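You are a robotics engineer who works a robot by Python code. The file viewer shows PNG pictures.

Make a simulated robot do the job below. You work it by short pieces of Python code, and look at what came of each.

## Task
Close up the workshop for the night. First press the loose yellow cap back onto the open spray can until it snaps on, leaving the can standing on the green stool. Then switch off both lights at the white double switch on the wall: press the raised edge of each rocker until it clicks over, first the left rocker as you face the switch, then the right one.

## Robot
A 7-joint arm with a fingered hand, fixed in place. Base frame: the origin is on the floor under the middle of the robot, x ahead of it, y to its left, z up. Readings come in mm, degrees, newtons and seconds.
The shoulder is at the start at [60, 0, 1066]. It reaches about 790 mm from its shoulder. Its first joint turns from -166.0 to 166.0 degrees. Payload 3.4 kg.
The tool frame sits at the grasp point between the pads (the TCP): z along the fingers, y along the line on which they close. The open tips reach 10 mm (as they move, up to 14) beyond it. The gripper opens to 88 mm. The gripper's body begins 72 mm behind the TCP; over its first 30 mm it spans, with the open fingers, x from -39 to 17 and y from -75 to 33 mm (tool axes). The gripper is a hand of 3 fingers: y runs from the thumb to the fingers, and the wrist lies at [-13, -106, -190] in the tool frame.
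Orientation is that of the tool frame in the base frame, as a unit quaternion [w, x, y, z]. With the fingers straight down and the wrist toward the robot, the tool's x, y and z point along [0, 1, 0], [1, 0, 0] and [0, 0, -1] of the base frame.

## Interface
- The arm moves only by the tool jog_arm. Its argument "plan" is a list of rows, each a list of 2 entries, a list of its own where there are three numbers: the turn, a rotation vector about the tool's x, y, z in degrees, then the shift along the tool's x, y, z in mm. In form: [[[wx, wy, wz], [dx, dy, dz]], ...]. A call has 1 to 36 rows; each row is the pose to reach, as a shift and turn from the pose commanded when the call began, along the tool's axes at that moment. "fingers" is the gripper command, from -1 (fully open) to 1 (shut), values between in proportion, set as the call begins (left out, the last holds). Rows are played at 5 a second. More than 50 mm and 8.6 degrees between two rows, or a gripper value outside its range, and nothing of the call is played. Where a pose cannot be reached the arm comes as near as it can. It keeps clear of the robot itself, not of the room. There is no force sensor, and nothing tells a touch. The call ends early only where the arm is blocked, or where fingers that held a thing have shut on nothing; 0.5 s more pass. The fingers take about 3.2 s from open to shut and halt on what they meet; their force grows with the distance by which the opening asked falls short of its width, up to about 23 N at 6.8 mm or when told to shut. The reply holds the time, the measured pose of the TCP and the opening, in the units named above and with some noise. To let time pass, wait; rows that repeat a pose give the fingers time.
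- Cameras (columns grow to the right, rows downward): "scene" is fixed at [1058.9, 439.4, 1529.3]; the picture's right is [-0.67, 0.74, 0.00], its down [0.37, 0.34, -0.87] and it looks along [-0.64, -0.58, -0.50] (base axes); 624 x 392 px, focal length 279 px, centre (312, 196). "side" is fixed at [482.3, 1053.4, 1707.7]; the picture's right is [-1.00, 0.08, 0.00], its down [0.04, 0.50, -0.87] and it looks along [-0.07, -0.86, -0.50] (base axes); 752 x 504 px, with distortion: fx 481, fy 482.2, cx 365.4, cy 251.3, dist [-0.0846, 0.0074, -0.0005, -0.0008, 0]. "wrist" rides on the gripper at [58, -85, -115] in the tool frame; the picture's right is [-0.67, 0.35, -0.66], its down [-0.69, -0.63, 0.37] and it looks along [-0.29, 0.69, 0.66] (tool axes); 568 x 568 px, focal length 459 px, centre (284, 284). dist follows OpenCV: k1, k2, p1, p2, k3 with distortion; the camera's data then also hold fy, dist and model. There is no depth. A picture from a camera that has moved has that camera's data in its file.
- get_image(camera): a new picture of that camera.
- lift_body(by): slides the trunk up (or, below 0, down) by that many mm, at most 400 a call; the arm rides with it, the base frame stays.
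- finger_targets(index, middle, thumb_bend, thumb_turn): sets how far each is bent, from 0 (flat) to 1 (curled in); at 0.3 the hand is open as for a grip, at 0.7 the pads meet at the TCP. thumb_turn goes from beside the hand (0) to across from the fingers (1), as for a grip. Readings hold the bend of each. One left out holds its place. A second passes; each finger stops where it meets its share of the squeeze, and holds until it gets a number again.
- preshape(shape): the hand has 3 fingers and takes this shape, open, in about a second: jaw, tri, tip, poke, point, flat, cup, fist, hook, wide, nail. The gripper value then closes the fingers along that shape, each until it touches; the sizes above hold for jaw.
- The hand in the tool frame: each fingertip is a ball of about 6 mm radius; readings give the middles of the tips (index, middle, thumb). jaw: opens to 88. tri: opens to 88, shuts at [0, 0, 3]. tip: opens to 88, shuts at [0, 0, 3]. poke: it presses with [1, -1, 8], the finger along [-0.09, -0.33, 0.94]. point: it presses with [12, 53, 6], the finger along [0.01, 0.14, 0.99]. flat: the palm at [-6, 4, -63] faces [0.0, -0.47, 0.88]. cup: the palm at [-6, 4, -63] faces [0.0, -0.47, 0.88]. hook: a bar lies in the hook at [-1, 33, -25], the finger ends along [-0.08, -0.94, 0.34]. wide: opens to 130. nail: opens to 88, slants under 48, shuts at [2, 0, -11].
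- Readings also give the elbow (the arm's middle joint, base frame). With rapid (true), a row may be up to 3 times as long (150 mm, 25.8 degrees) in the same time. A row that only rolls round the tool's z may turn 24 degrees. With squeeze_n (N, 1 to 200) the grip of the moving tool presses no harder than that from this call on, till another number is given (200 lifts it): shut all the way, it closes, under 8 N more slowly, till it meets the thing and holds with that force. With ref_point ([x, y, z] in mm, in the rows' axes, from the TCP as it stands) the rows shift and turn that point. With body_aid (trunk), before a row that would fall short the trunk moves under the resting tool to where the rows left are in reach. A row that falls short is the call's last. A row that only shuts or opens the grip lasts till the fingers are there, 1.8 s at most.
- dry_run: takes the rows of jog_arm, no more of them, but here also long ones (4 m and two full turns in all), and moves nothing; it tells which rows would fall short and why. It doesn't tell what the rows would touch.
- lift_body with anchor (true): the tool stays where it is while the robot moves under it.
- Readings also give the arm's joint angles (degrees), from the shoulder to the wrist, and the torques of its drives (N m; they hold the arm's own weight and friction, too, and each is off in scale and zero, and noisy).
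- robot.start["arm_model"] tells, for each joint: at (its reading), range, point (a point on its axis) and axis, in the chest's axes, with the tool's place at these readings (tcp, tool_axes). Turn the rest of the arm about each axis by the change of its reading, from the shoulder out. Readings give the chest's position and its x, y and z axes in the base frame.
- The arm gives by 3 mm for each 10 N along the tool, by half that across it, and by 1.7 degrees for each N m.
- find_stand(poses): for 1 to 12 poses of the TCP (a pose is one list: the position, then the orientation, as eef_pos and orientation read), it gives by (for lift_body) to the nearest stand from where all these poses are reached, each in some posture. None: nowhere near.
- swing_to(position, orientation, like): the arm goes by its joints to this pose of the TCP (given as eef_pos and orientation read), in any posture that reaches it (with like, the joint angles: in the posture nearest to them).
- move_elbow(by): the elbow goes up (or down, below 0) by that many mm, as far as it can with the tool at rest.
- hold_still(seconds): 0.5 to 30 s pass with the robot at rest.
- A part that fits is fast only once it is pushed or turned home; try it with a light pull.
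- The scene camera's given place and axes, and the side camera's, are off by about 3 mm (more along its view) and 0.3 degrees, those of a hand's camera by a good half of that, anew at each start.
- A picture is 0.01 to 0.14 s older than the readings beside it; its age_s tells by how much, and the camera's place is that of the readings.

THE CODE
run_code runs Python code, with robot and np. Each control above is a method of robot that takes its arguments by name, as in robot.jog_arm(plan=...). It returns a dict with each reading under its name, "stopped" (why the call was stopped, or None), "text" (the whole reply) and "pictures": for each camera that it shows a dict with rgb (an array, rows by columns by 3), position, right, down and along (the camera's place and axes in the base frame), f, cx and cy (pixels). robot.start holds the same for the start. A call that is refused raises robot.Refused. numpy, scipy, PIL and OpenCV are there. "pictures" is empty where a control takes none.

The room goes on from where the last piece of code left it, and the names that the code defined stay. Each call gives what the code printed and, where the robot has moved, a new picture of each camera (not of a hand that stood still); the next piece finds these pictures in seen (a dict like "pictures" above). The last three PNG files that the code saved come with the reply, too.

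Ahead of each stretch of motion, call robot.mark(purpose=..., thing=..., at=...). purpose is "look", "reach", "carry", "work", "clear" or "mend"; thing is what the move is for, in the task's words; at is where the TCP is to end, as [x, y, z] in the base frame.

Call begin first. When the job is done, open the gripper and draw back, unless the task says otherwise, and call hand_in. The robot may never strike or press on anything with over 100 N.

Request:
begin()

```text
The code runs in /workdir/runs/start0.
time_s: 0.0
eef_pos: [194.1, -282.3, 1359.8]
orientation: [0.001, 0.707, 0.707, 0.0]
finger_gap: 87.2
shape: jaw
bend: [0.3, 0.3, 0.3, 0.97]
fingertips: [[5.3, 48.8, 1.7], [-8.5, 50.2, 2.8], [0.5, -49.9, 1.1]]
joint angles: [-58.2, -24.3, -94.5, 33.9, 0.0, 115.2, -43.0]
joint torques: [0.15, 5.72, 1.99, -2.36, 0.26, -0.26, 0.07]
elbow: [33.2, -109.1, 1302.9]
trunk travel left (down, up): [-539.0, 51.0]
chest position: [-0.8, 0.7, 1065.4]
chest axes: [[1.0, 0.0004, 0.0009], [-0.0004, 1.0, 0.0], [-0.0009, 0.0, 1.0]]
at 0 s; pictures: scene, wrist, side
```

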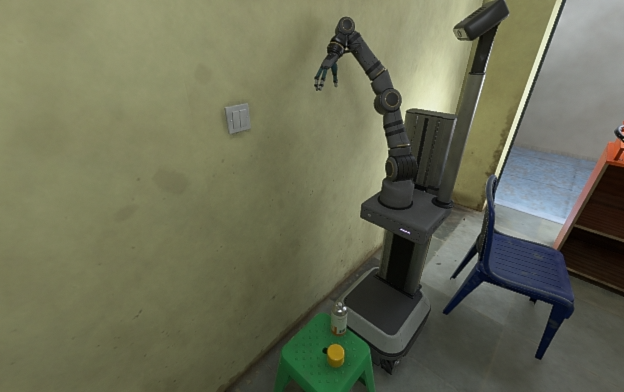

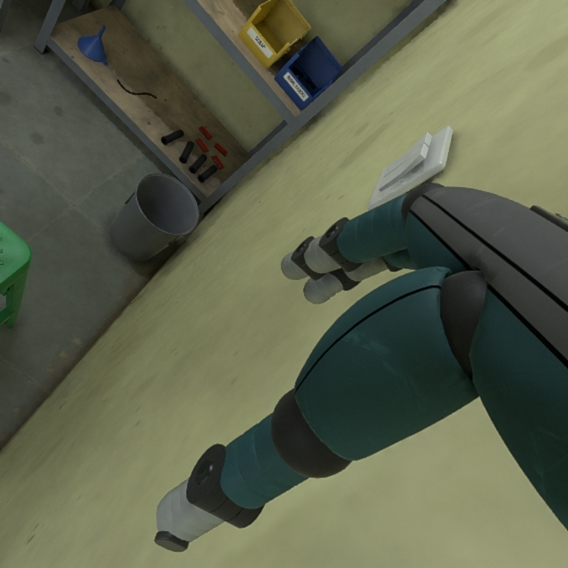

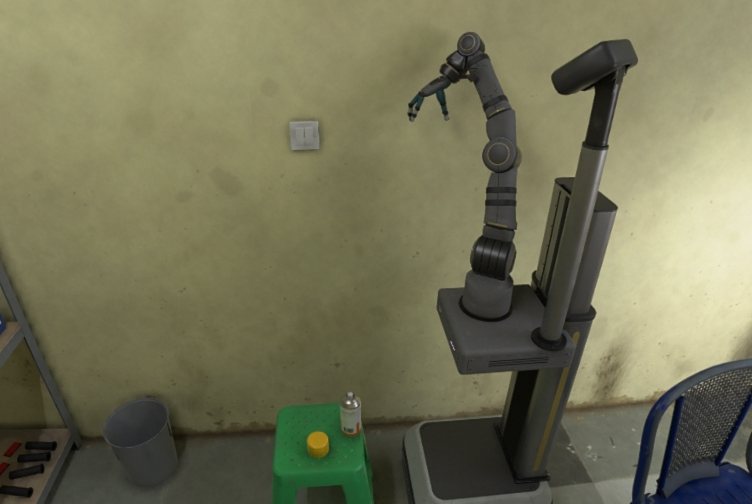

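```python
from PIL import Image
import json, cv2
S=robot.start
print(S.keys())
print(S['text'])
print(S['arm_model'])
for k,p in S['pictures'].items():
    print(k,{a:(b if a!='rgb' else b.shape) for a,b in p.items()})
def crop(p,box,sc,name):
    im=Image.fromarray(np.asarray(p['rgb']).astype(np.uint8)).crop(box)
    im=im.resize((int(im.width*sc),int(im.height*sc)),Image.BICUBIC); im.save(name)
P=S['pictures']
crop(P['scene'],(290,290,380,380),10,'a.png')
crop(P['side'],(280,380,380,480),10,'b.png')
crop(P['wrist'],(350,110,470,230),8,'c.png')
```

```text
dict_keys(['stopped', 'text', 'time_s', 'eef_pos', 'orientation', 'finger_gap', 'shape', 'bend', 'fingertips', 'joint angles', 'joint torques', 'elbow', 'trunk travel left (down, up)', 'chest position', 'chest axes', 'pictures', 'arm_model'])
time_s: 0.0
eef_pos: [194.1, -282.3, 1359.8]
orientation: [0.001, 0.707, 0.707, 0.0]
finger_gap: 87.2
shape: jaw
bend: [0.3, 0.3, 0.3, 0.97]
fingertips: [[5.3, 48.8, 1.7], [-8.5, 50.2, 2.8], [0.5, -49.9, 1.1]]
joint angles: [-58.2, -24.3, -94.5, 33.9, 0.0, 115.2, -43.0]
joint torques: [0.15, 5.72, 1.99, -2.36, 0.26, -0.26, 0.07]
elbow: [33.2, -109.1, 1302.9]
trunk travel left (down, up): [-539.0, 51.0]
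chest position: [-0.8, 0.7, 1065.4]
chest axes: [[1.0, 0.0004, 0.0009], [-0.0004, 1.0, 0.0], [-0.0009, 0.0, 1.0]]
{'at': [-58.19, -24.34, -94.46, 33.9, 0.0, 115.16, -43.05], 'range': [[-164.0, 164.0], [-84.0, 118.0], [-147.0, 147.0], [2.0, 147.0], [-164.0, 164.0], [-115.0, 115.0], [-172.0, 172.0]], 'point': [[60.8, 0.0, -153.2], [61.0, 0.0, 0.3], [44.1, -27.3, 71.5], [32.4, -111.2, 236.5], [32.3, -162.6, 328.2], [89.7, -293.0, 484.1], [131.9, -293.1, 428.2]], 'axis': [[-0.0009, 0.0, -1.0], [-0.8498, 0.5271, 0.0008], [-0.2164, -0.3502, 0.9113], [0.5453, 0.7309, 0.4103], [0.2721, -0.6174, 0.7381], [0.5454, 0.7309, 0.4103], [0.6018, -0.0008, -0.7986]], 'slides': [False, False, False, False, False, False, False], 'tcp': [195.7, -280.5, 294.3], 'tool_axes': [[0.0003, 1.0, -0.0007], [1.0, -0.0003, 0.0], [0.0, -0.0007, -1.0]]}
scene {'position': array([1058.9,  439.4, 1529.3]), 'right': array([-0.6742,  0.7385,  0.    ]), 'down': array([ 0.37  ,  0.3377, -0.8655]), 'along': array([-0.6392, -0.5835, -0.5009]), 'f': 279.4, 'cx': 312.0, 'cy': 196.0, 'age_s': 0.036, 'rgb': (392, 624, 3)}
wrist {'position': array([ 109.1, -222.2, 1475. ]), 'right': array([ 0.3479, -0.6699,  0.6559]), 'down': array([-0.629 , -0.6855, -0.3665]), 'along': array([ 0.6952, -0.2851, -0.6599]), 'f': 458.8, 'cx': 284.0, 'cy': 284.0, 'age_s': 0.036, 'rgb': (568, 568, 3)}
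side {'position': array([ 482.3, 1053.4, 1707.7]), 'right': array([-0.9968,  0.08  ,  0.    ]), 'down': array([ 0.0398,  0.4968, -0.867 ]), 'along': array([-0.0693, -0.8642, -0.4984]), 'f': 481.0, 'cx': 365.4, 'cy': 251.3, 'fy': 482.2, 'dist': array([-0.0846,  0.0074, -0.0005, -0.0008,  0.    ]), 'model': 'radial', 'age_s': 0.047, 'rgb': (504, 752, 3)}
at 0 s; pictures: a.png, b.png, c.png
```

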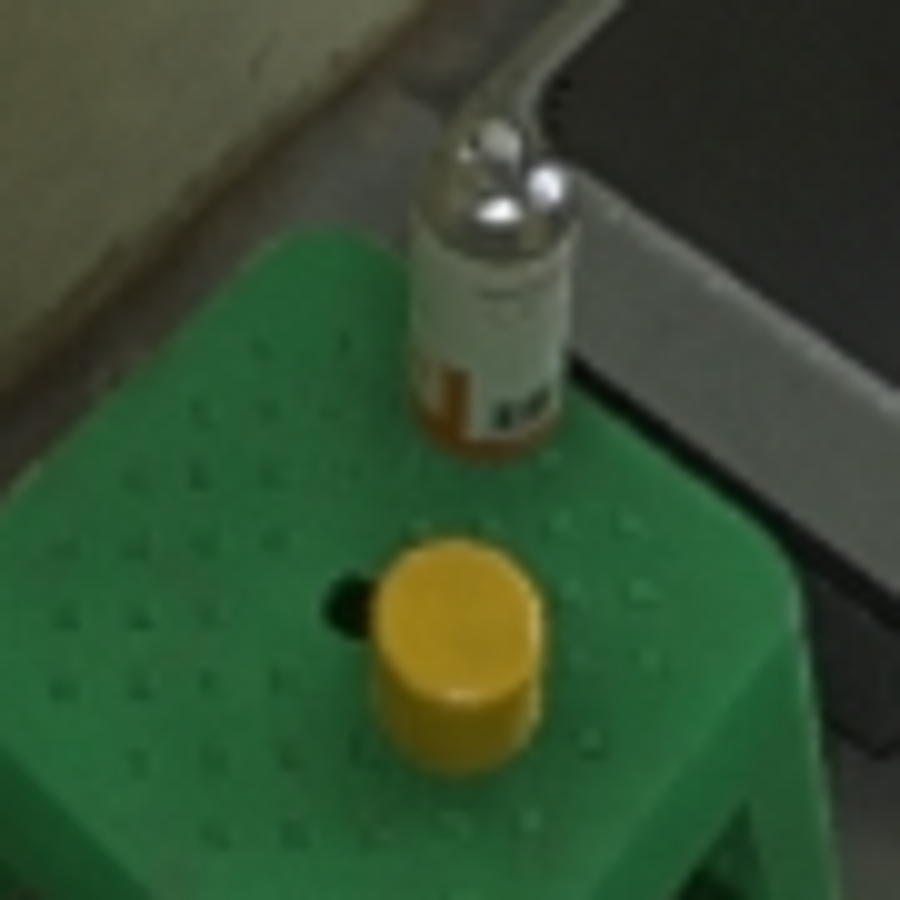

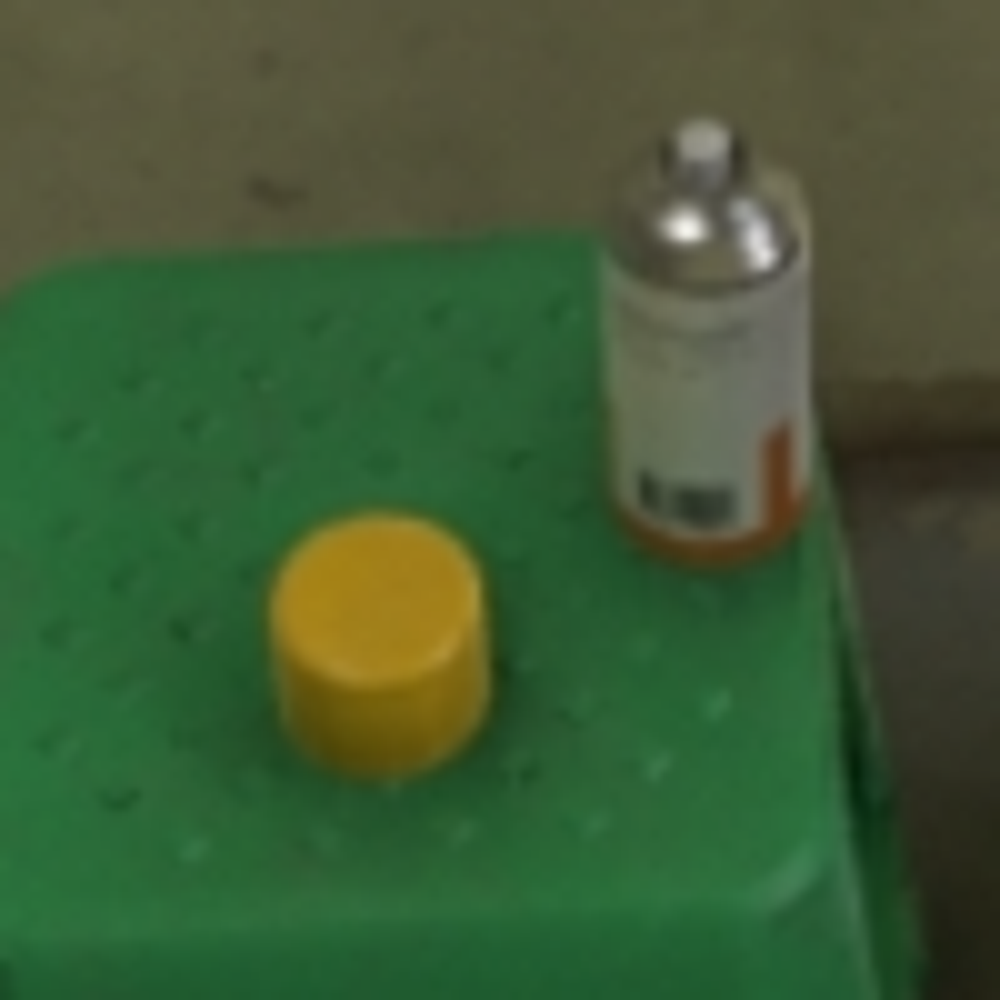

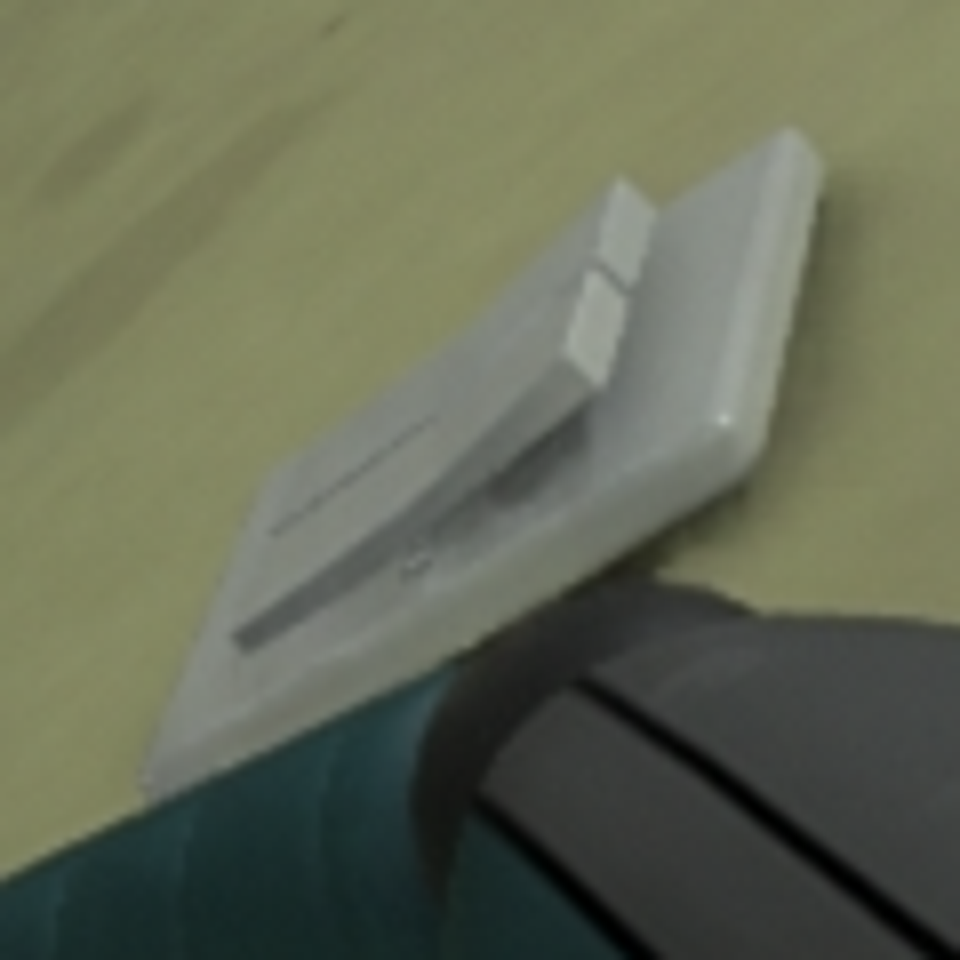

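```python
from scipy.spatial.transform import Rotation as Rot
from scipy.optimize import least_squares
np.set_printoptions(precision=2,suppress=True)
def getpic(cam,n=1):
    acc=None
    for i in range(n):
        r=robot.get_image(camera=cam)
        p=r['pictures'][cam]
        a=np.asarray(p['rgb']).astype(float)
        acc=a if acc is None else acc+a
    p=dict(p); p['rgb']=acc/n
    return p
def camR(p):
    R=np.array([p['right'],p['down'],p['along']],float)
    U,_,V=np.linalg.svd(R); return U@V
def proj(p,X):
    X=np.atleast_2d(X).astype(float)
    c=(X-np.array(p['position']))@camR(p).T
    x=c[:,0]/c[:,2]; y=c[:,1]/c[:,2]
    if 'dist' in p:
        k1,k2,p1,p2,k3=p['dist']; r2=x*x+y*y
        d=1+k1*r2+k2*r2*r2+k3*r2**3
        x,y=x*d+2*p1*x*y+p2*(r2+2*x*x), y*d+p1*(r2+2*y*y)+2*p2*x*y
    return np.stack([p['f']*x+p['cx'],p.get('fy',p['f'])*y+p['cy']],1)
def ray(p,uv):
    x=(uv[0]-p['cx'])/p['f']; y=(uv[1]-p['cy'])/p.get('fy',p['f'])
    if 'dist' in p:
        x,y=cv2.undistortPoints(np.array([[[x,y]]],float),np.eye(3),np.array(p['dist'],float))[0,0]
    d=camR(p).T@np.array([x,y,1]); return np.array(p['position'],float),d/np.linalg.norm(d)
def tri(obs):
    A=np.zeros((3,3));b=np.zeros(3)
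    for p,uv in obs:
        o,d=ray(p,uv); M=np.eye(3)-np.outer(d,d); A+=M;b+=M@o
    X=np.linalg.solve(A,b)
    return X,[ (proj(p,X)[0]-np.array(uv)).round(2) for p,uv in obs]
def onz(p,uv,z):
    o,d=ray(p,uv); return o+d*(z-o[2])/d[2]
def crop(p,box,sc,name,gain=1.0):
    im=Image.fromarray(np.clip(np.asarray(p['rgb'])*gain,0,255).astype(np.uint8)).crop(box)
    im=im.resize((int(im.width*sc),int(im.height*sc)),Image.BICUBIC); im.save(name); return im
sc0=getpic('scene',8); sd0=getpic('side',8); w0=getpic('wrist',4)
print('cap top',tri([(sc0,(290+45.8,290+61.8)),(sd0,(280+37.8,380+59.7))]))
print('nozzle top',tri([(sc0,(290+49.8,290+13.8)),(sd0,(280+70.3,380+13.8))]))
crop(sc0,(215,95,260,140),20,'a.png',1.3)
crop(sd0,(282,112,327,157),20,'b.png',1.3)
crop(sd0,(255,370,395,504),7,'c.png',1.5)
```

```text
cap top (array([549.07,  93.5 , 508.87]), [array([-0.06, -0.42]), array([-0.24,  0.41])])
nozzle top (array([445.96,  25.83, 623.65]), [array([-0.08, -0.49]), array([-0.26,  0.56])])
at 0 s; pictures: a.png, b.png, c.png
```

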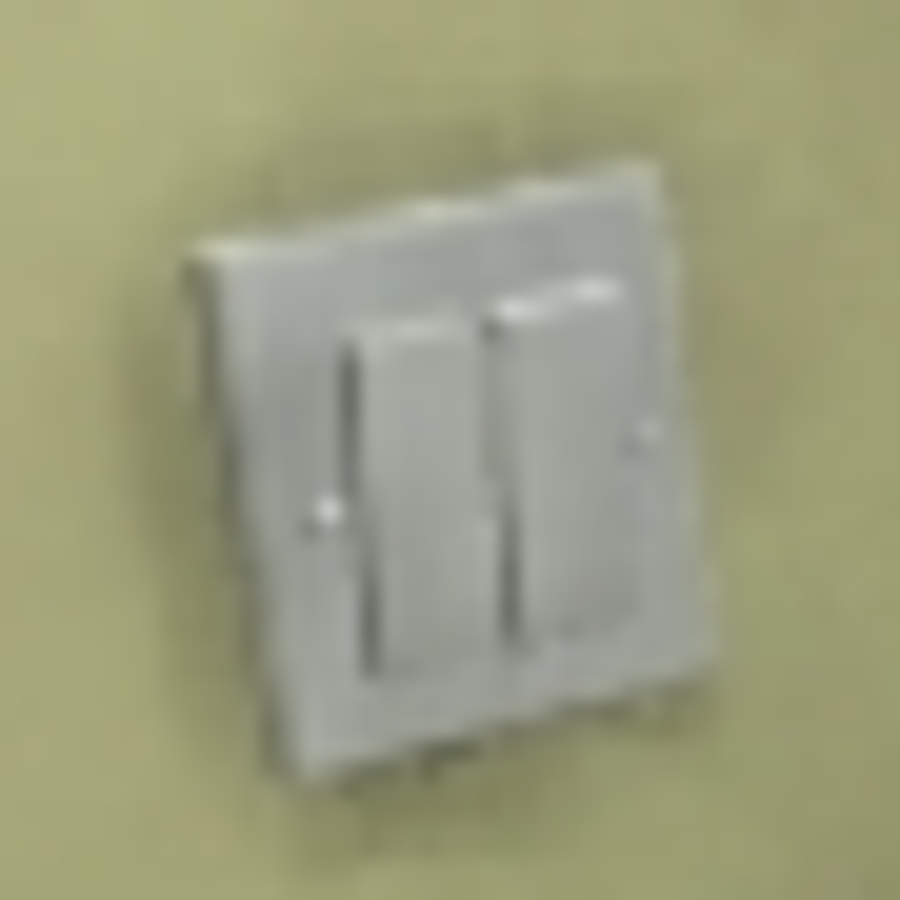

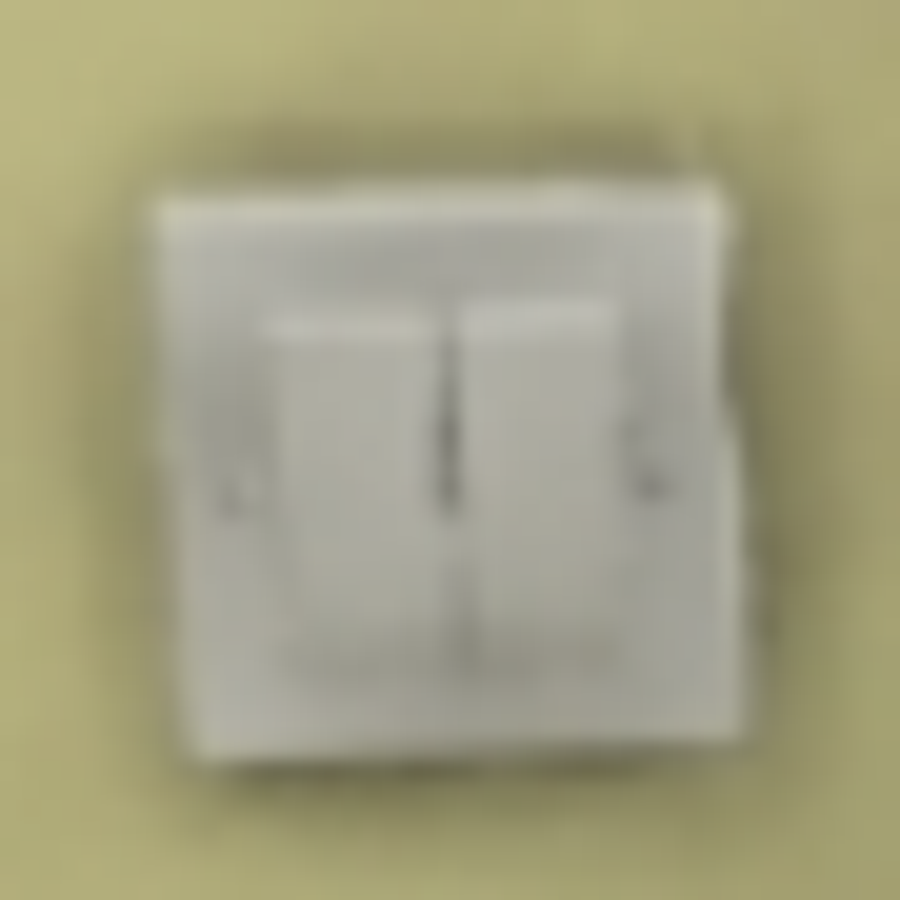

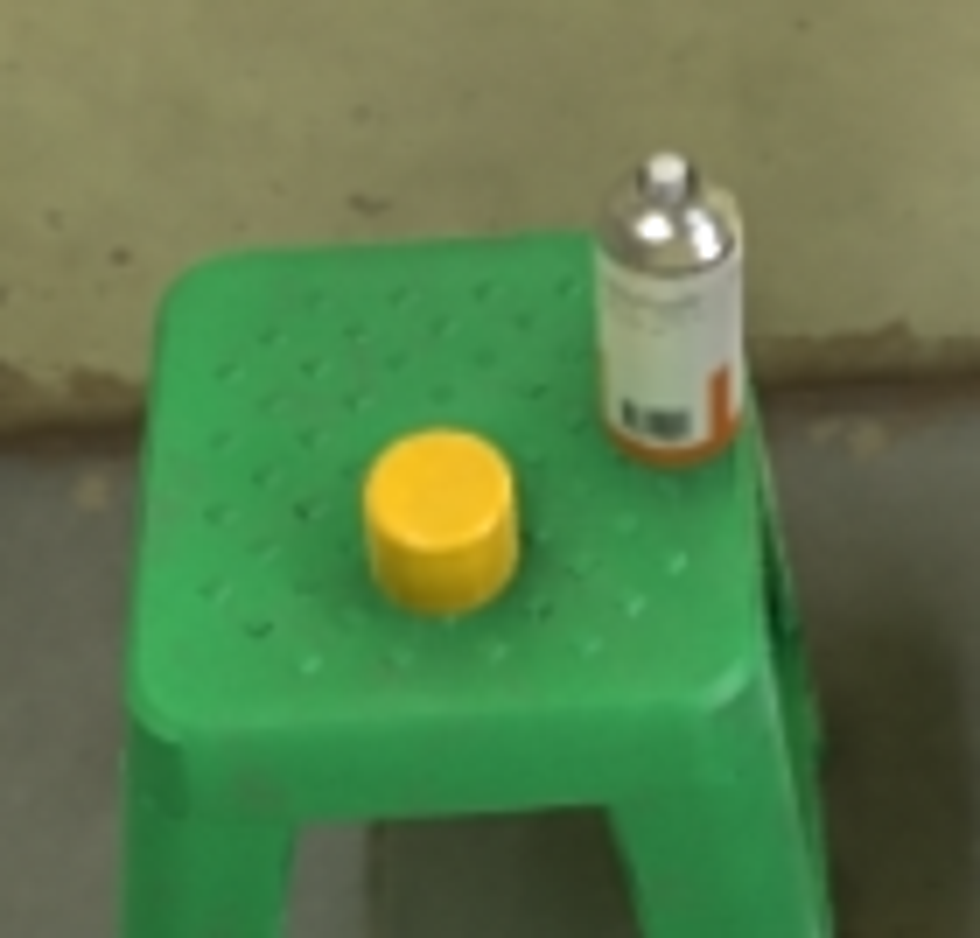

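```python
A=lambda x,y:(215+x/20,95+y/20)
B=lambda x,y:(282+x/20,112+y/20)
C=lambda x,y:(350+x/8,110+y/8)
pts={'TL':[(sc0,A(215,262)),(sd0,B(155,220)),(w0,C(785,130))],
'TR':[(sc0,A(660,175)),(sd0,B(725,205)),(w0,C(725,425))],
'BL':[(sc0,A(305,785)),(sd0,B(195,765)),(w0,C(270,475))],
'BR':[(sc0,A(720,665)),(sd0,B(748,738)),(w0,C(140,785))],
'rockTL':[(sc0,A(362,340)),(sd0,B(265,338)),(w0,C(620,178))],
'rockTR':[(sc0,A(622,298)),(sd0,B(615,325)),(w0,C(565,357))],
'rockBR':[(sc0,A(640,622)),(sd0,B(622,665)),(w0,C(232,635))],
}
for k,v in pts.items(): print(k,tri(v),tri(v[:2])[0])
from PIL import ImageDraw
def overlay(p,box,sc,name,curves,gain=1.3):
    im=crop(p,box,sc,name,gain); d=ImageDraw.Draw(im)
    for X,col in curves:
        uv=(proj(p,X)-np.array(box[:2]))*sc
        if len(uv)==1:
            x,y=uv[0]; d.line([(x-6,y),(x+6,y)],fill=col); d.line([(x,y-6),(x,y+6)],fill=col)
        else: d.line([tuple(q) for q in uv],fill=col,width=1)
    im.save(name); return im
def circ(x,y,z,r,n=72):
    t=np.linspace(0,2*np.pi,n+1); return np.stack([x+r*np.cos(t),y+r*np.sin(t),z+0*t],1)
cur=[(circ(549,93.5,509,32),'red'),(circ(549,93.5,453,32),'red'),(circ(446,26,453,32),'blue'),(circ(446,26,575,32),'blue'),(circ(446,26,624,7),'blue')]
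overlay(sc0,(305,290,365,380),12,'a.png',cur);overlay(sd0,(295,385,375,465),12,'b.png',cur)
```

```text
TL (array([ 588.72, -354.27, 1335.16]), [array([-1.1 , -1.01]), array([0.78, 0.6 ]), array([-2.12, -0.58])]) [ 590.29 -346.93 1336.17]
TR (array([ 505.39, -354.71, 1335.58]), [array([-1.19, -1.05]), array([0.85, 0.42]), array([-3.58, -0.65])]) [ 507.62 -346.31 1336.39]
BL (array([ 588.31, -353.65, 1253.09]), [array([-1.4 , -1.09]), array([0.88, 0.54]), array([-2.83, -0.72])]) [ 590.24 -343.65 1255.03]
BR (array([ 505.04, -354.53, 1253.92]), [array([-1.28, -0.89]), array([1.03, 0.73]), array([-2.13, -1.43])]) [ 507.98 -344.22 1256.5 ]
rockTL (array([ 572.58, -342.77, 1321.25]), [array([-1.18, -0.64]), array([0.96, 0.32]), array([-2.09, -1.05])]) [ 574.7  -333.7  1322.91]
rockTR (array([ 522.49, -343.73, 1320.51]), [array([-1.05, -1.08]), array([0.7 , 0.67]), array([-2.55, -0.59])]) [ 524.22 -336.88 1321.38]
rockBR (array([ 523.31, -350.12, 1266.74]), [array([-1.37, -1.11]), array([1.01, 0.86]), array([-2.42, -1.27])]) [ 526.01 -339.9  1269.04]
at 0 s; pictures: a.png, b.png
```

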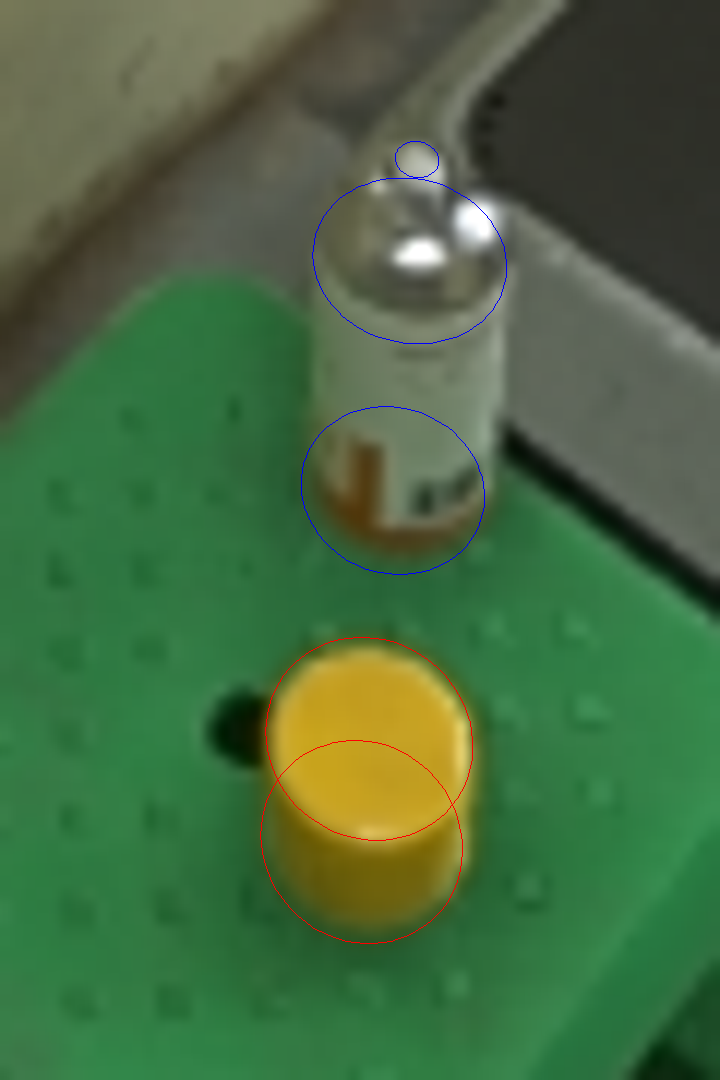

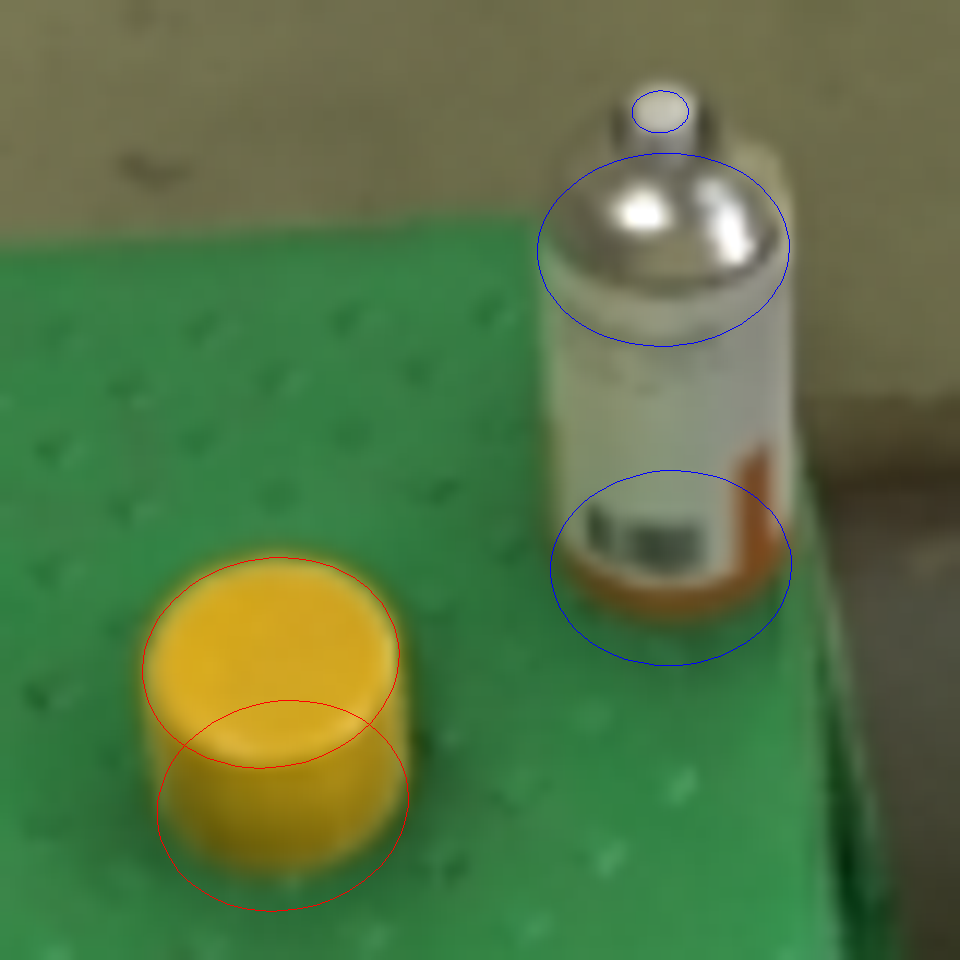

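```python
AM=S['arm_model']
q0=np.array(AM['at']);JP=np.array(AM['point']);JA=np.array(AM['axis']);JR=np.array(AM['range'])
def fk(q,chest=np.array(S['chest position'])):
    R=np.eye(3);t=np.zeros(3);pts=[]
    for i in range(7):
        pts.append(R@JP[i]+t+chest)
        Ri=Rot.from_rotvec(JA[i]/np.linalg.norm(JA[i])*np.radians(q[i]-q0[i])).as_matrix()
        t=t+R@(JP[i]-Ri@JP[i]);R=R@Ri
    return R@np.array(AM['tcp'])+t+chest,R@np.array(AM['tool_axes']).T,np.array(pts)
def q2R(q): return Rot.from_quat([q[1],q[2],q[3],q[0]]).as_matrix()
def R2q(R):
    x,y,z,w=Rot.from_matrix(R).as_quat(); return [float(w),float(x),float(y),float(z)]
def Rdown(az):
    a=np.radians(az); y=np.array([np.cos(a),np.sin(a),0]); z=np.array([0,0,-1.]); return np.stack([np.cross(y,z),y,z],1)
def pose(p,R): return [float(v) for v in p]+R2q(R)
print(fk(np.zeros(7)))
for az in (0,-20,-40,-60):
    r=robot.find_stand(poses=[pose((549,93,485),Rdown(az)),pose((549,93,700),Rdown(az)),pose((446,26,700),Rdown(az)),pose((446,26,600),Rdown(az))])
    print(az,r['text'])
def Rwall(roll,pitch=0):
    z=np.array([0,-1.,0]);a=np.radians(roll); y=np.array([np.cos(a),0,np.sin(a)]); return np.stack([np.cross(y,z),y,z],1)
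for roll in (-90,-45,0,45,90):
    r=robot.find_stand(poses=[pose((560,-340,1312),Rwall(roll)),pose((535,-280,1312),Rwall(roll))])
    print(roll,r['text'])
```

```text
(array([  90.52,   13.39, 1852.01]), array([[ 0. , -0.8,  0.6],
       [ 1. ,  0. , -0. ],
       [-0. ,  0.6,  0.8]]), array([[  60.  ,    0.7 ,  912.2 ],
       [  60.17,    0.65, 1065.7 ],
       [  60.3 ,    0.67, 1143.8 ],
       [  94.73,    0.68, 1326.06],
       [  60.58,    0.69, 1425.48],
       [  60.74,    0.66, 1636.68],
       [  60.74,    0.67, 1706.72]]))
0 by: -200.0
-20 by: -200.0
-40 by: -200.0
-60 by: -300.0
-90 by: None
-45 by: None
0 by: 0.0
45 by: 0.0
90 by: 0.0
at 0 s; pictures: scene, wrist, side
```

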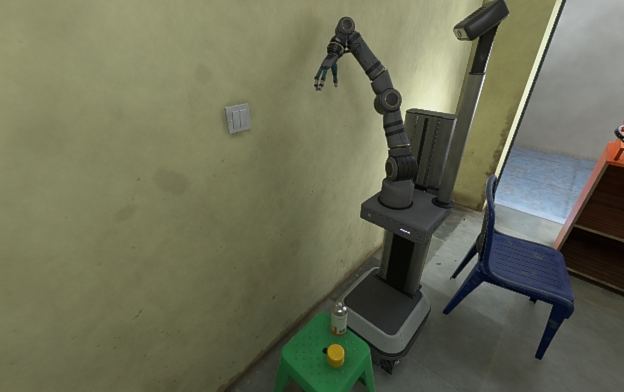

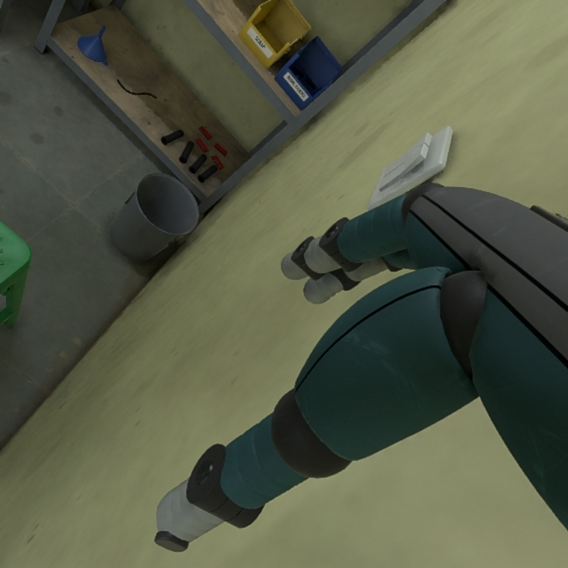

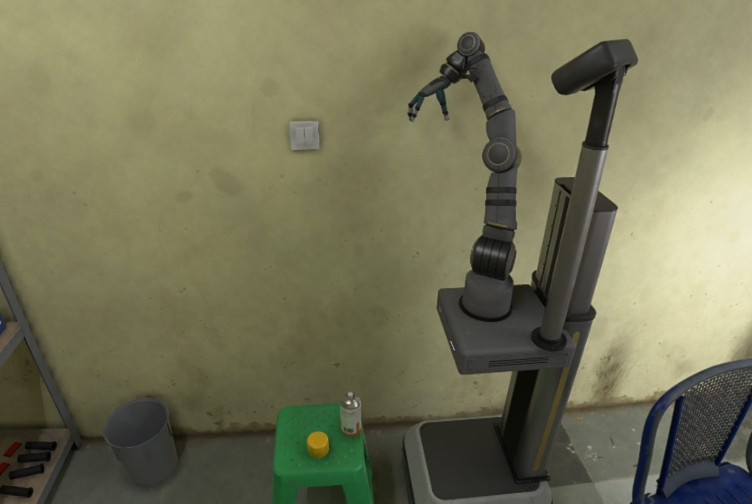

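```python
crop(sd0,(395,25,505,135),9,'a.png',1.6)
crop(sc0,(300,10,380,100),10,'b.png',1.6)
def ik(p,R,qi,chest,w=0.02,qref=None):
    qref=qi if qref is None else qref
    def f(q):
        P,Rq,_=fk(q,chest)
        return np.concatenate([P-p,np.degrees(Rot.from_matrix(Rq@R.T).as_rotvec())*5,w*(q-qref)])
    s=least_squares(f,np.clip(qi,JR[:,0]+.01,JR[:,1]-.01),bounds=(JR[:,0],JR[:,1]))
    return s.x,np.linalg.norm(s.fun[:6])
for dz in (-250,-300,-350):
    ch=np.array(S['chest position'])+[0,0,dz]
    q=q0.copy(); p0=fk(q0,ch)[0]
    for s in np.linspace(0,1,12):
        q,e=ik(p0+(np.array([549,93,620])-p0)*s,Rdown(-25*s),q,ch)
    print(dz,'cont',q,e,fk(q,ch)[2][3])
    for p,az in (((549,93,490),-25),((446,26,620),-25),((446,26,620),0),((446,26,700),0)):
        q,e=ik(np.array(p),Rdown(az),np.array([0,50,0,70,0,30,0.]),ch); print('   ',p,az,q,round(e,2),fk(q,ch)[2][3])
```

```text
-250 cont [-26.63  33.59 -10.3  104.07 -53.57  24.19  90.62] 0.0031077136942630444 [ 217.02   72.41 1013.78]
    (549, 93, 490) -25 [-49.9   64.41 -38.44  97.62  25.71   4.53  36.76] 0.02 [235.3  175.51 903.76]
    (446, 26, 620) -25 [-10.86  15.01   0.78 133.86 -90.28  21.21 120.88] 0.09 [ 159.08   20.09 1058.23]
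    (446, 26, 620) 0 [ -7.74  13.5   -5.28 136.27   5.    -6.76  -2.13] 0.02 [ 153.98   10.23 1060.83]
    (446, 26, 700) 0 [ -0.41  -1.07   2.16 134.05  -8.64  10.11  10.59] 0.02 [  89.82    2.18 1076.66]
-300 cont [-23.84  26.7   -6.97 103.4  -46.63  29.99  80.44] 0.003232098655329034 [196.91  56.48 982.89]
    (549, 93, 490) -25 [-52.13  56.12 -41.47 101.5   19.29   8.45  39.09] 0.02 [219.71 168.75 889.35]
    (446, 26, 620) -25 [-14.59   5.73  -3.03 133.11 -65.37  22.94  94.34] 0.06 [ 119.02   14.07 1021.31]
    (446, 26, 620) 0 [-14.07   3.91 -11.65 135.49 -12.74   3.76  15.14] 0.06 [ 111.83    6.44 1023.15]
    (446, 26, 700) 0 [  0.15  -7.56   2.62 130.12  -3.4   20.44   5.34] 0.01 [  60.15    2.24 1028.33]
-350 cont [-21.98  21.18  -4.74 100.99 -40.4   36.23  71.62] 0.0030287180486970357 [178.25  45.22 946.04]
    (549, 93, 490) -25 [-54.21  48.06 -44.41 103.63  11.42  13.35  42.48] 0.02 [202.62 157.12 871.34]
    (446, 26, 620) -25 [ -3.17  -1.81   8.38 130.38 -47.66  28.67  74.68] 0.04 [ 85.78   7.09 977.01]
    (446, 26, 620) 0 [  0.28  -3.93   2.81 132.7   -5.53  14.26   7.49] 0.02 [ 76.78   2.28 977.81]
    (446, 26, 700) 0 [ -0.19 -11.88   2.17 124.44  -2.04  30.42   3.87] 0.01 [ 40.34   1.91 977.59]
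at 0 s; pictures: a.png, b.png
```

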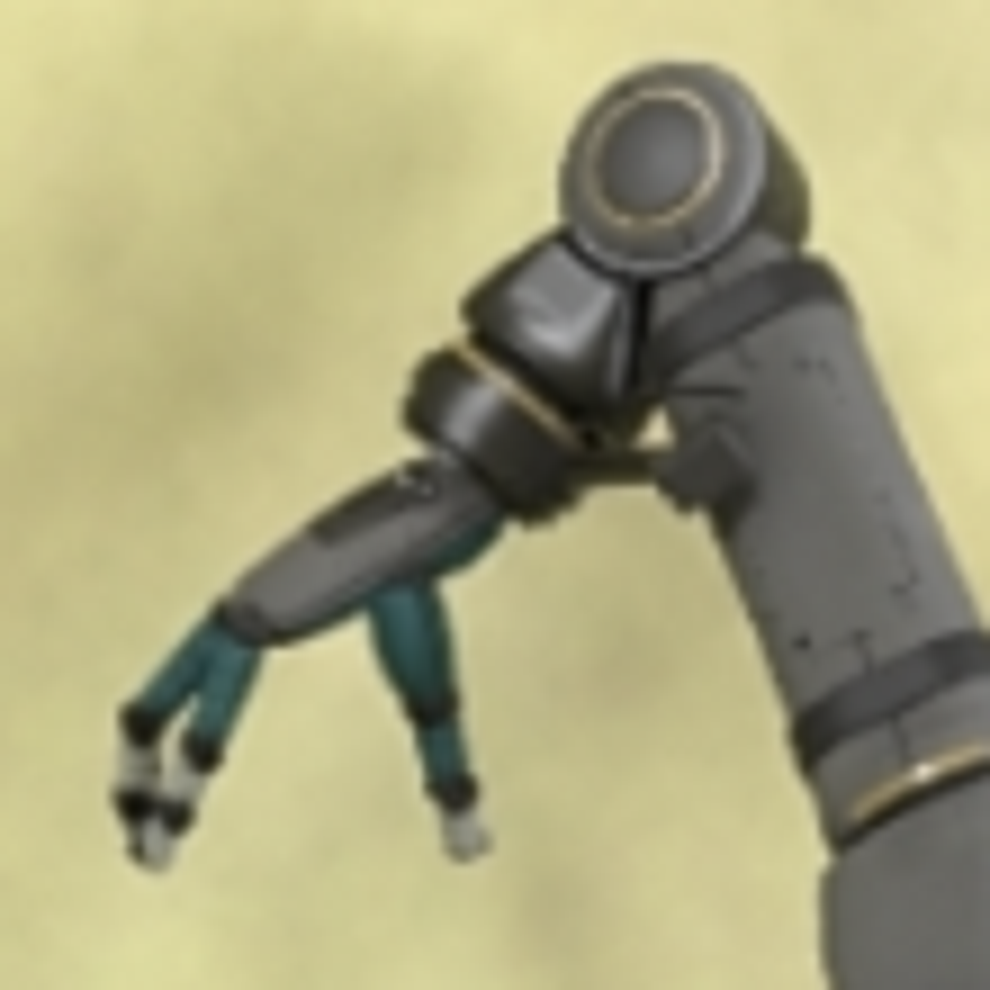

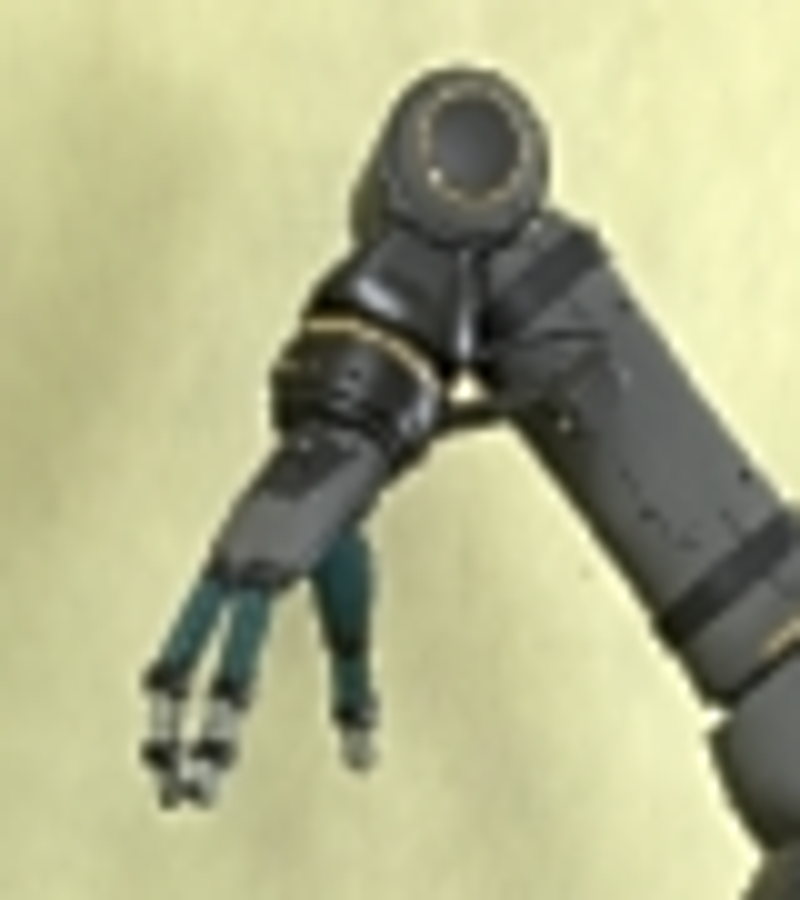

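```python
from scipy.spatial.transform import Slerp
from scipy.interpolate import PchipInterpolator
cmd={'p':np.array(S['eef_pos'],float),'R':q2R(S['orientation'])}
last=S
def rows_from(poses):
    out=[]
    for p,R in poses:
        w=np.degrees(Rot.from_matrix(cmd['R'].T@R).as_rotvec()); d=cmd['R'].T@(np.array(p)-cmd['p'])
        out.append([[float(x) for x in w],[float(x) for x in d]])
    return out
def path(wps,step=40,ang=7,ease=True):
    Ps=[cmd['p']]+[np.array(w[0],float) for w in wps]; Rs=[cmd['R']]+[w[1] for w in wps]
    L=[0]
    for i in range(1,len(Ps)):
        L.append(L[-1]+max(np.linalg.norm(Ps[i]-Ps[i-1])/step,np.degrees(Rot.from_matrix(Rs[i-1].T@Rs[i]).magnitude())/ang,1e-3))
    n=max(1,int(np.ceil(L[-1]*(1.2 if ease else 1))))
    u=np.arange(1,n+1)/n
    if ease and n>3:
        v=np.minimum(1,np.minimum(np.arange(1,n+1),np.arange(n,0,-1))/(0.17*n+1)); u=np.cumsum(v)/v.sum()
    s=np.clip(u*L[-1],0,L[-1])
    f=PchipInterpolator(L,np.array(Ps)); sl=Slerp(L,Rot.from_matrix(Rs))
    return [(f(x),sl(x).as_matrix()) for x in s]
def show(r):
    print({k:r[k] for k in ('stopped','time_s','eef_pos','orientation','finger_gap','fingertips','bend','joint angles','joint torques','chest position') if k in r})
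def play(poses,**kw):
    global last
    r=robot.jog_arm(plan=rows_from(poses),**kw); last=r
    if r['stopped'] is None: cmd['p']=np.array(poses[-1][0],float); cmd['R']=poses[-1][1]
    else:
        print(r['text']); cmd['p']=np.array(r['eef_pos'],float); cmd['R']=q2R(r['orientation'])
    show(r); return r
def wcam(p,R):
    R0=q2R(S['orientation']); w=S['pictures']['wrist']; M=R@R0.T
    return dict(position=p+M@(w['position']-np.array(S['eef_pos'])),right=M@w['right'],down=M@w['down'],along=M@w['along'],f=w['f'],cx=284,cy=284)
for p in ((400,10,760),(380,0,760),(360,-20,780),(420,30,720),(490,75,640),(540,93,570)):
    print(p,proj(wcam(np.array(p,float),Rdown(-25)),[(446,26,624),(446,26,590),(446,26,465),(549,93,509)]).round().tolist())
pp=path([((380,0,1110),Rdown(-25))]); print(len(pp))
print(robot.dry_run(plan=rows_from(pp))['text'])
```

```text
(400, 10, 760) [[96.0, 346.0], [74.0, 361.0], [19.0, 402.0], [-16.0, 237.0]]
(380, 0, 760) [[87.0, 308.0], [67.0, 326.0], [13.0, 374.0], [-21.0, 211.0]]
(360, -20, 780) [[50.0, 279.0], [33.0, 298.0], [-11.0, 351.0], [-45.0, 192.0]]
(420, 30, 720) [[156.0, 372.0], [127.0, 387.0], [54.0, 424.0], [18.0, 247.0]]
(490, 75, 640) [[337.0, 534.0], [277.0, 534.0], [141.0, 535.0], [101.0, 321.0]]
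(540, 93, 570) [[619.0, 783.0], [481.0, 740.0], [225.0, 661.0], [178.0, 388.0]]
13
every row is in reach
fingertips at the last pose, as now bent (base frame): [[427.0, -14.0, 1108.0], [422.0, -27.0, 1107.0], [335.0, 23.0, 1109.0]]
at 0 s; pictures: scene, wrist, side
```

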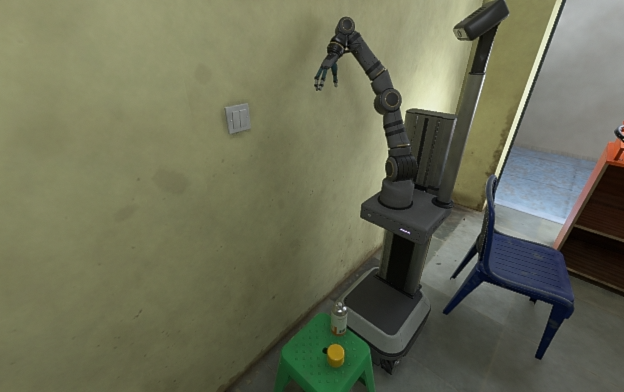

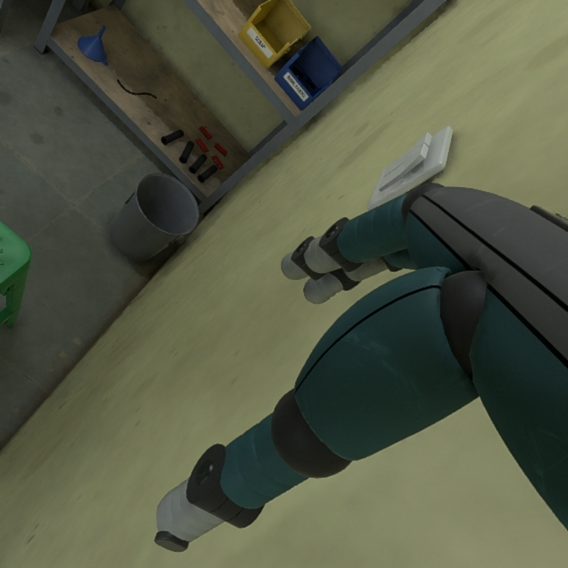

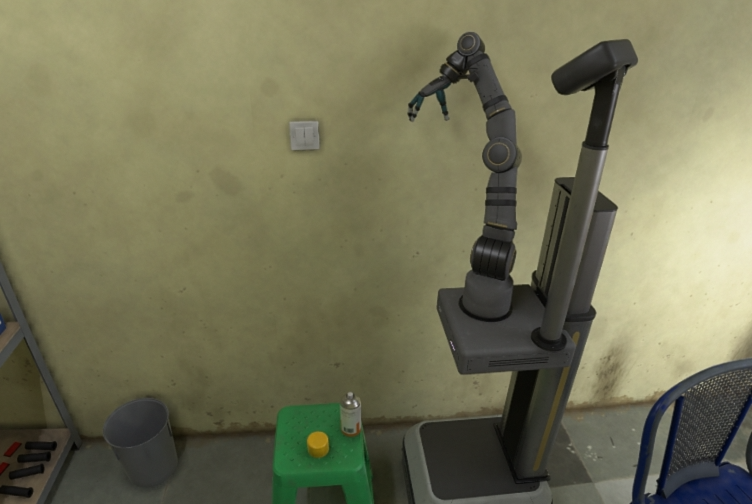

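```python
robot.mark(purpose='reach',thing='yellow cap',at=[430,38,730])
r=play(path([((430,38,1080),Rdown(-25))],step=38))
if r['stopped'] is None:
    r=robot.lift_body(by=-350); show(r); last=r
    cmd['p']=cmd['p']+[0,0,-350]
```

```text
{'stopped': None, 'time_s': 4.3, 'eef_pos': [431.1, 38.7, 1079.6], 'orientation': [0.0, 0.842, 0.539, 0.001], 'finger_gap': 87.8, 'fingertips': [[5.3, 48.8, 1.7], [-8.5, 50.2, 2.8], [0.5, -49.9, 1.1]], 'bend': [0.3, 0.3, 0.3, 0.97], 'joint angles': [19.0, -16.1, 29.0, 120.7, -18.7, 44.1, 46.2], 'joint torques': [0.37, -2.76, -0.71, -5.62, -0.18, -0.24, 0.03], 'chest position': [-0.3, -0.7, 1066.0]}
{'stopped': None, 'time_s': 9.2, 'eef_pos': [431.0, 39.7, 730.6], 'orientation': [0.0, 0.842, 0.539, 0.001], 'finger_gap': 87.8, 'fingertips': [[5.3, 48.8, 1.7], [-8.5, 50.2, 2.8], [0.5, -49.9, 1.1]], 'bend': [0.3, 0.3, 0.3, 0.97], 'joint angles': [18.6, -16.0, 28.6, 120.5, -18.9, 44.2, 46.3], 'joint torques': [-0.04, -3.64, -0.62, -5.64, -0.17, -0.25, 0.05], 'chest position': [0.6, -0.7, 716.5]}
at 9 s; pictures: scene, wrist, side
```

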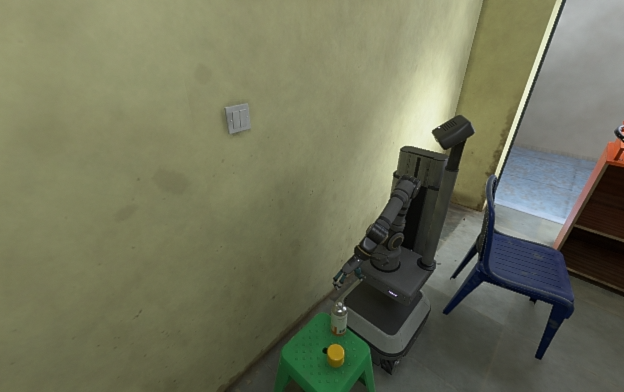

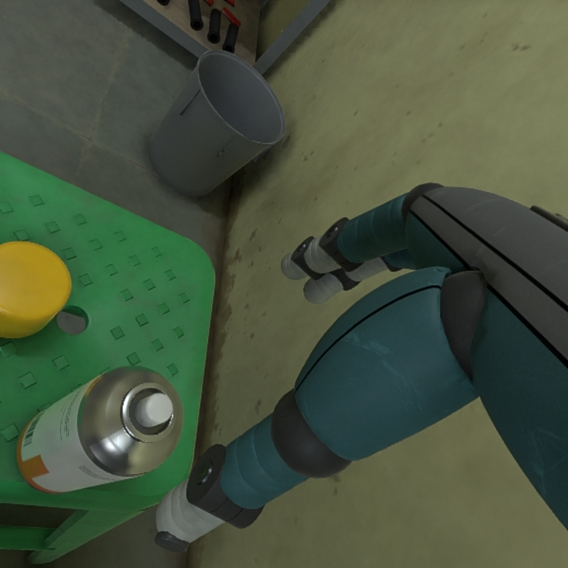

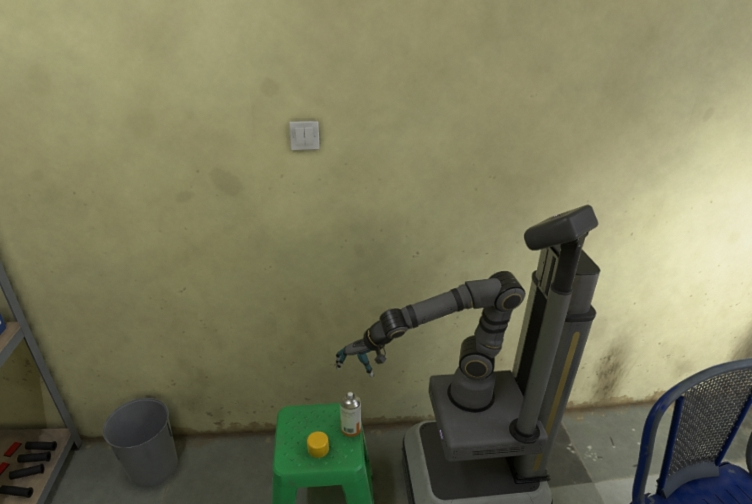

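```python
def getpic(cam,n=1):
    ps=[];rs=[]
    for i in range(n):
        r=robot.get_image(camera=cam); ps.append(r['pictures'][cam]); rs.append(r)
    p=dict(ps[0])
    for k in ('rgb','position','right','down','along'): p[k]=np.mean([np.asarray(q[k],float) for q in ps],0)
    if 'eef_pos' in rs[0]:
        p['eef']=np.mean([r['eef_pos'] for r in rs],0); p['eefsd']=np.std([r['eef_pos'] for r in rs],0)
        p['R']=Rot.from_matrix([q2R(r['orientation']) for r in rs]).mean().as_matrix(); p['tips']=np.array(rs[0]['fingertips'])
    p['possd']=np.std([q['position'] for q in ps],0)
    return p
w1=getpic('wrist',6); sc1=getpic('scene',6); sd1=getpic('side',6)
print({k:v for k,v in w1.items() if k!='rgb'})
crop(w1,(0,345,200,505),5,'a.png',1.4)
crop(w1,(0,225,125,350),7,'b.png',1.3)
crop(sd1,(325,330,395,400),12,'c.png',1.6)
```

```text
{'position': array([378. , 127.8, 845.2]), 'right': array([ 0.03, -0.76,  0.65]), 'down': array([-0.86, -0.36, -0.37]), 'along': array([ 0.51, -0.55, -0.66]), 'f': 458.8, 'cx': 284.0, 'cy': 284.0, 'age_s': 0.015, 'possd': array([0., 0., 0.])}
at 9 s; pictures: a.png, b.png, c.png
```

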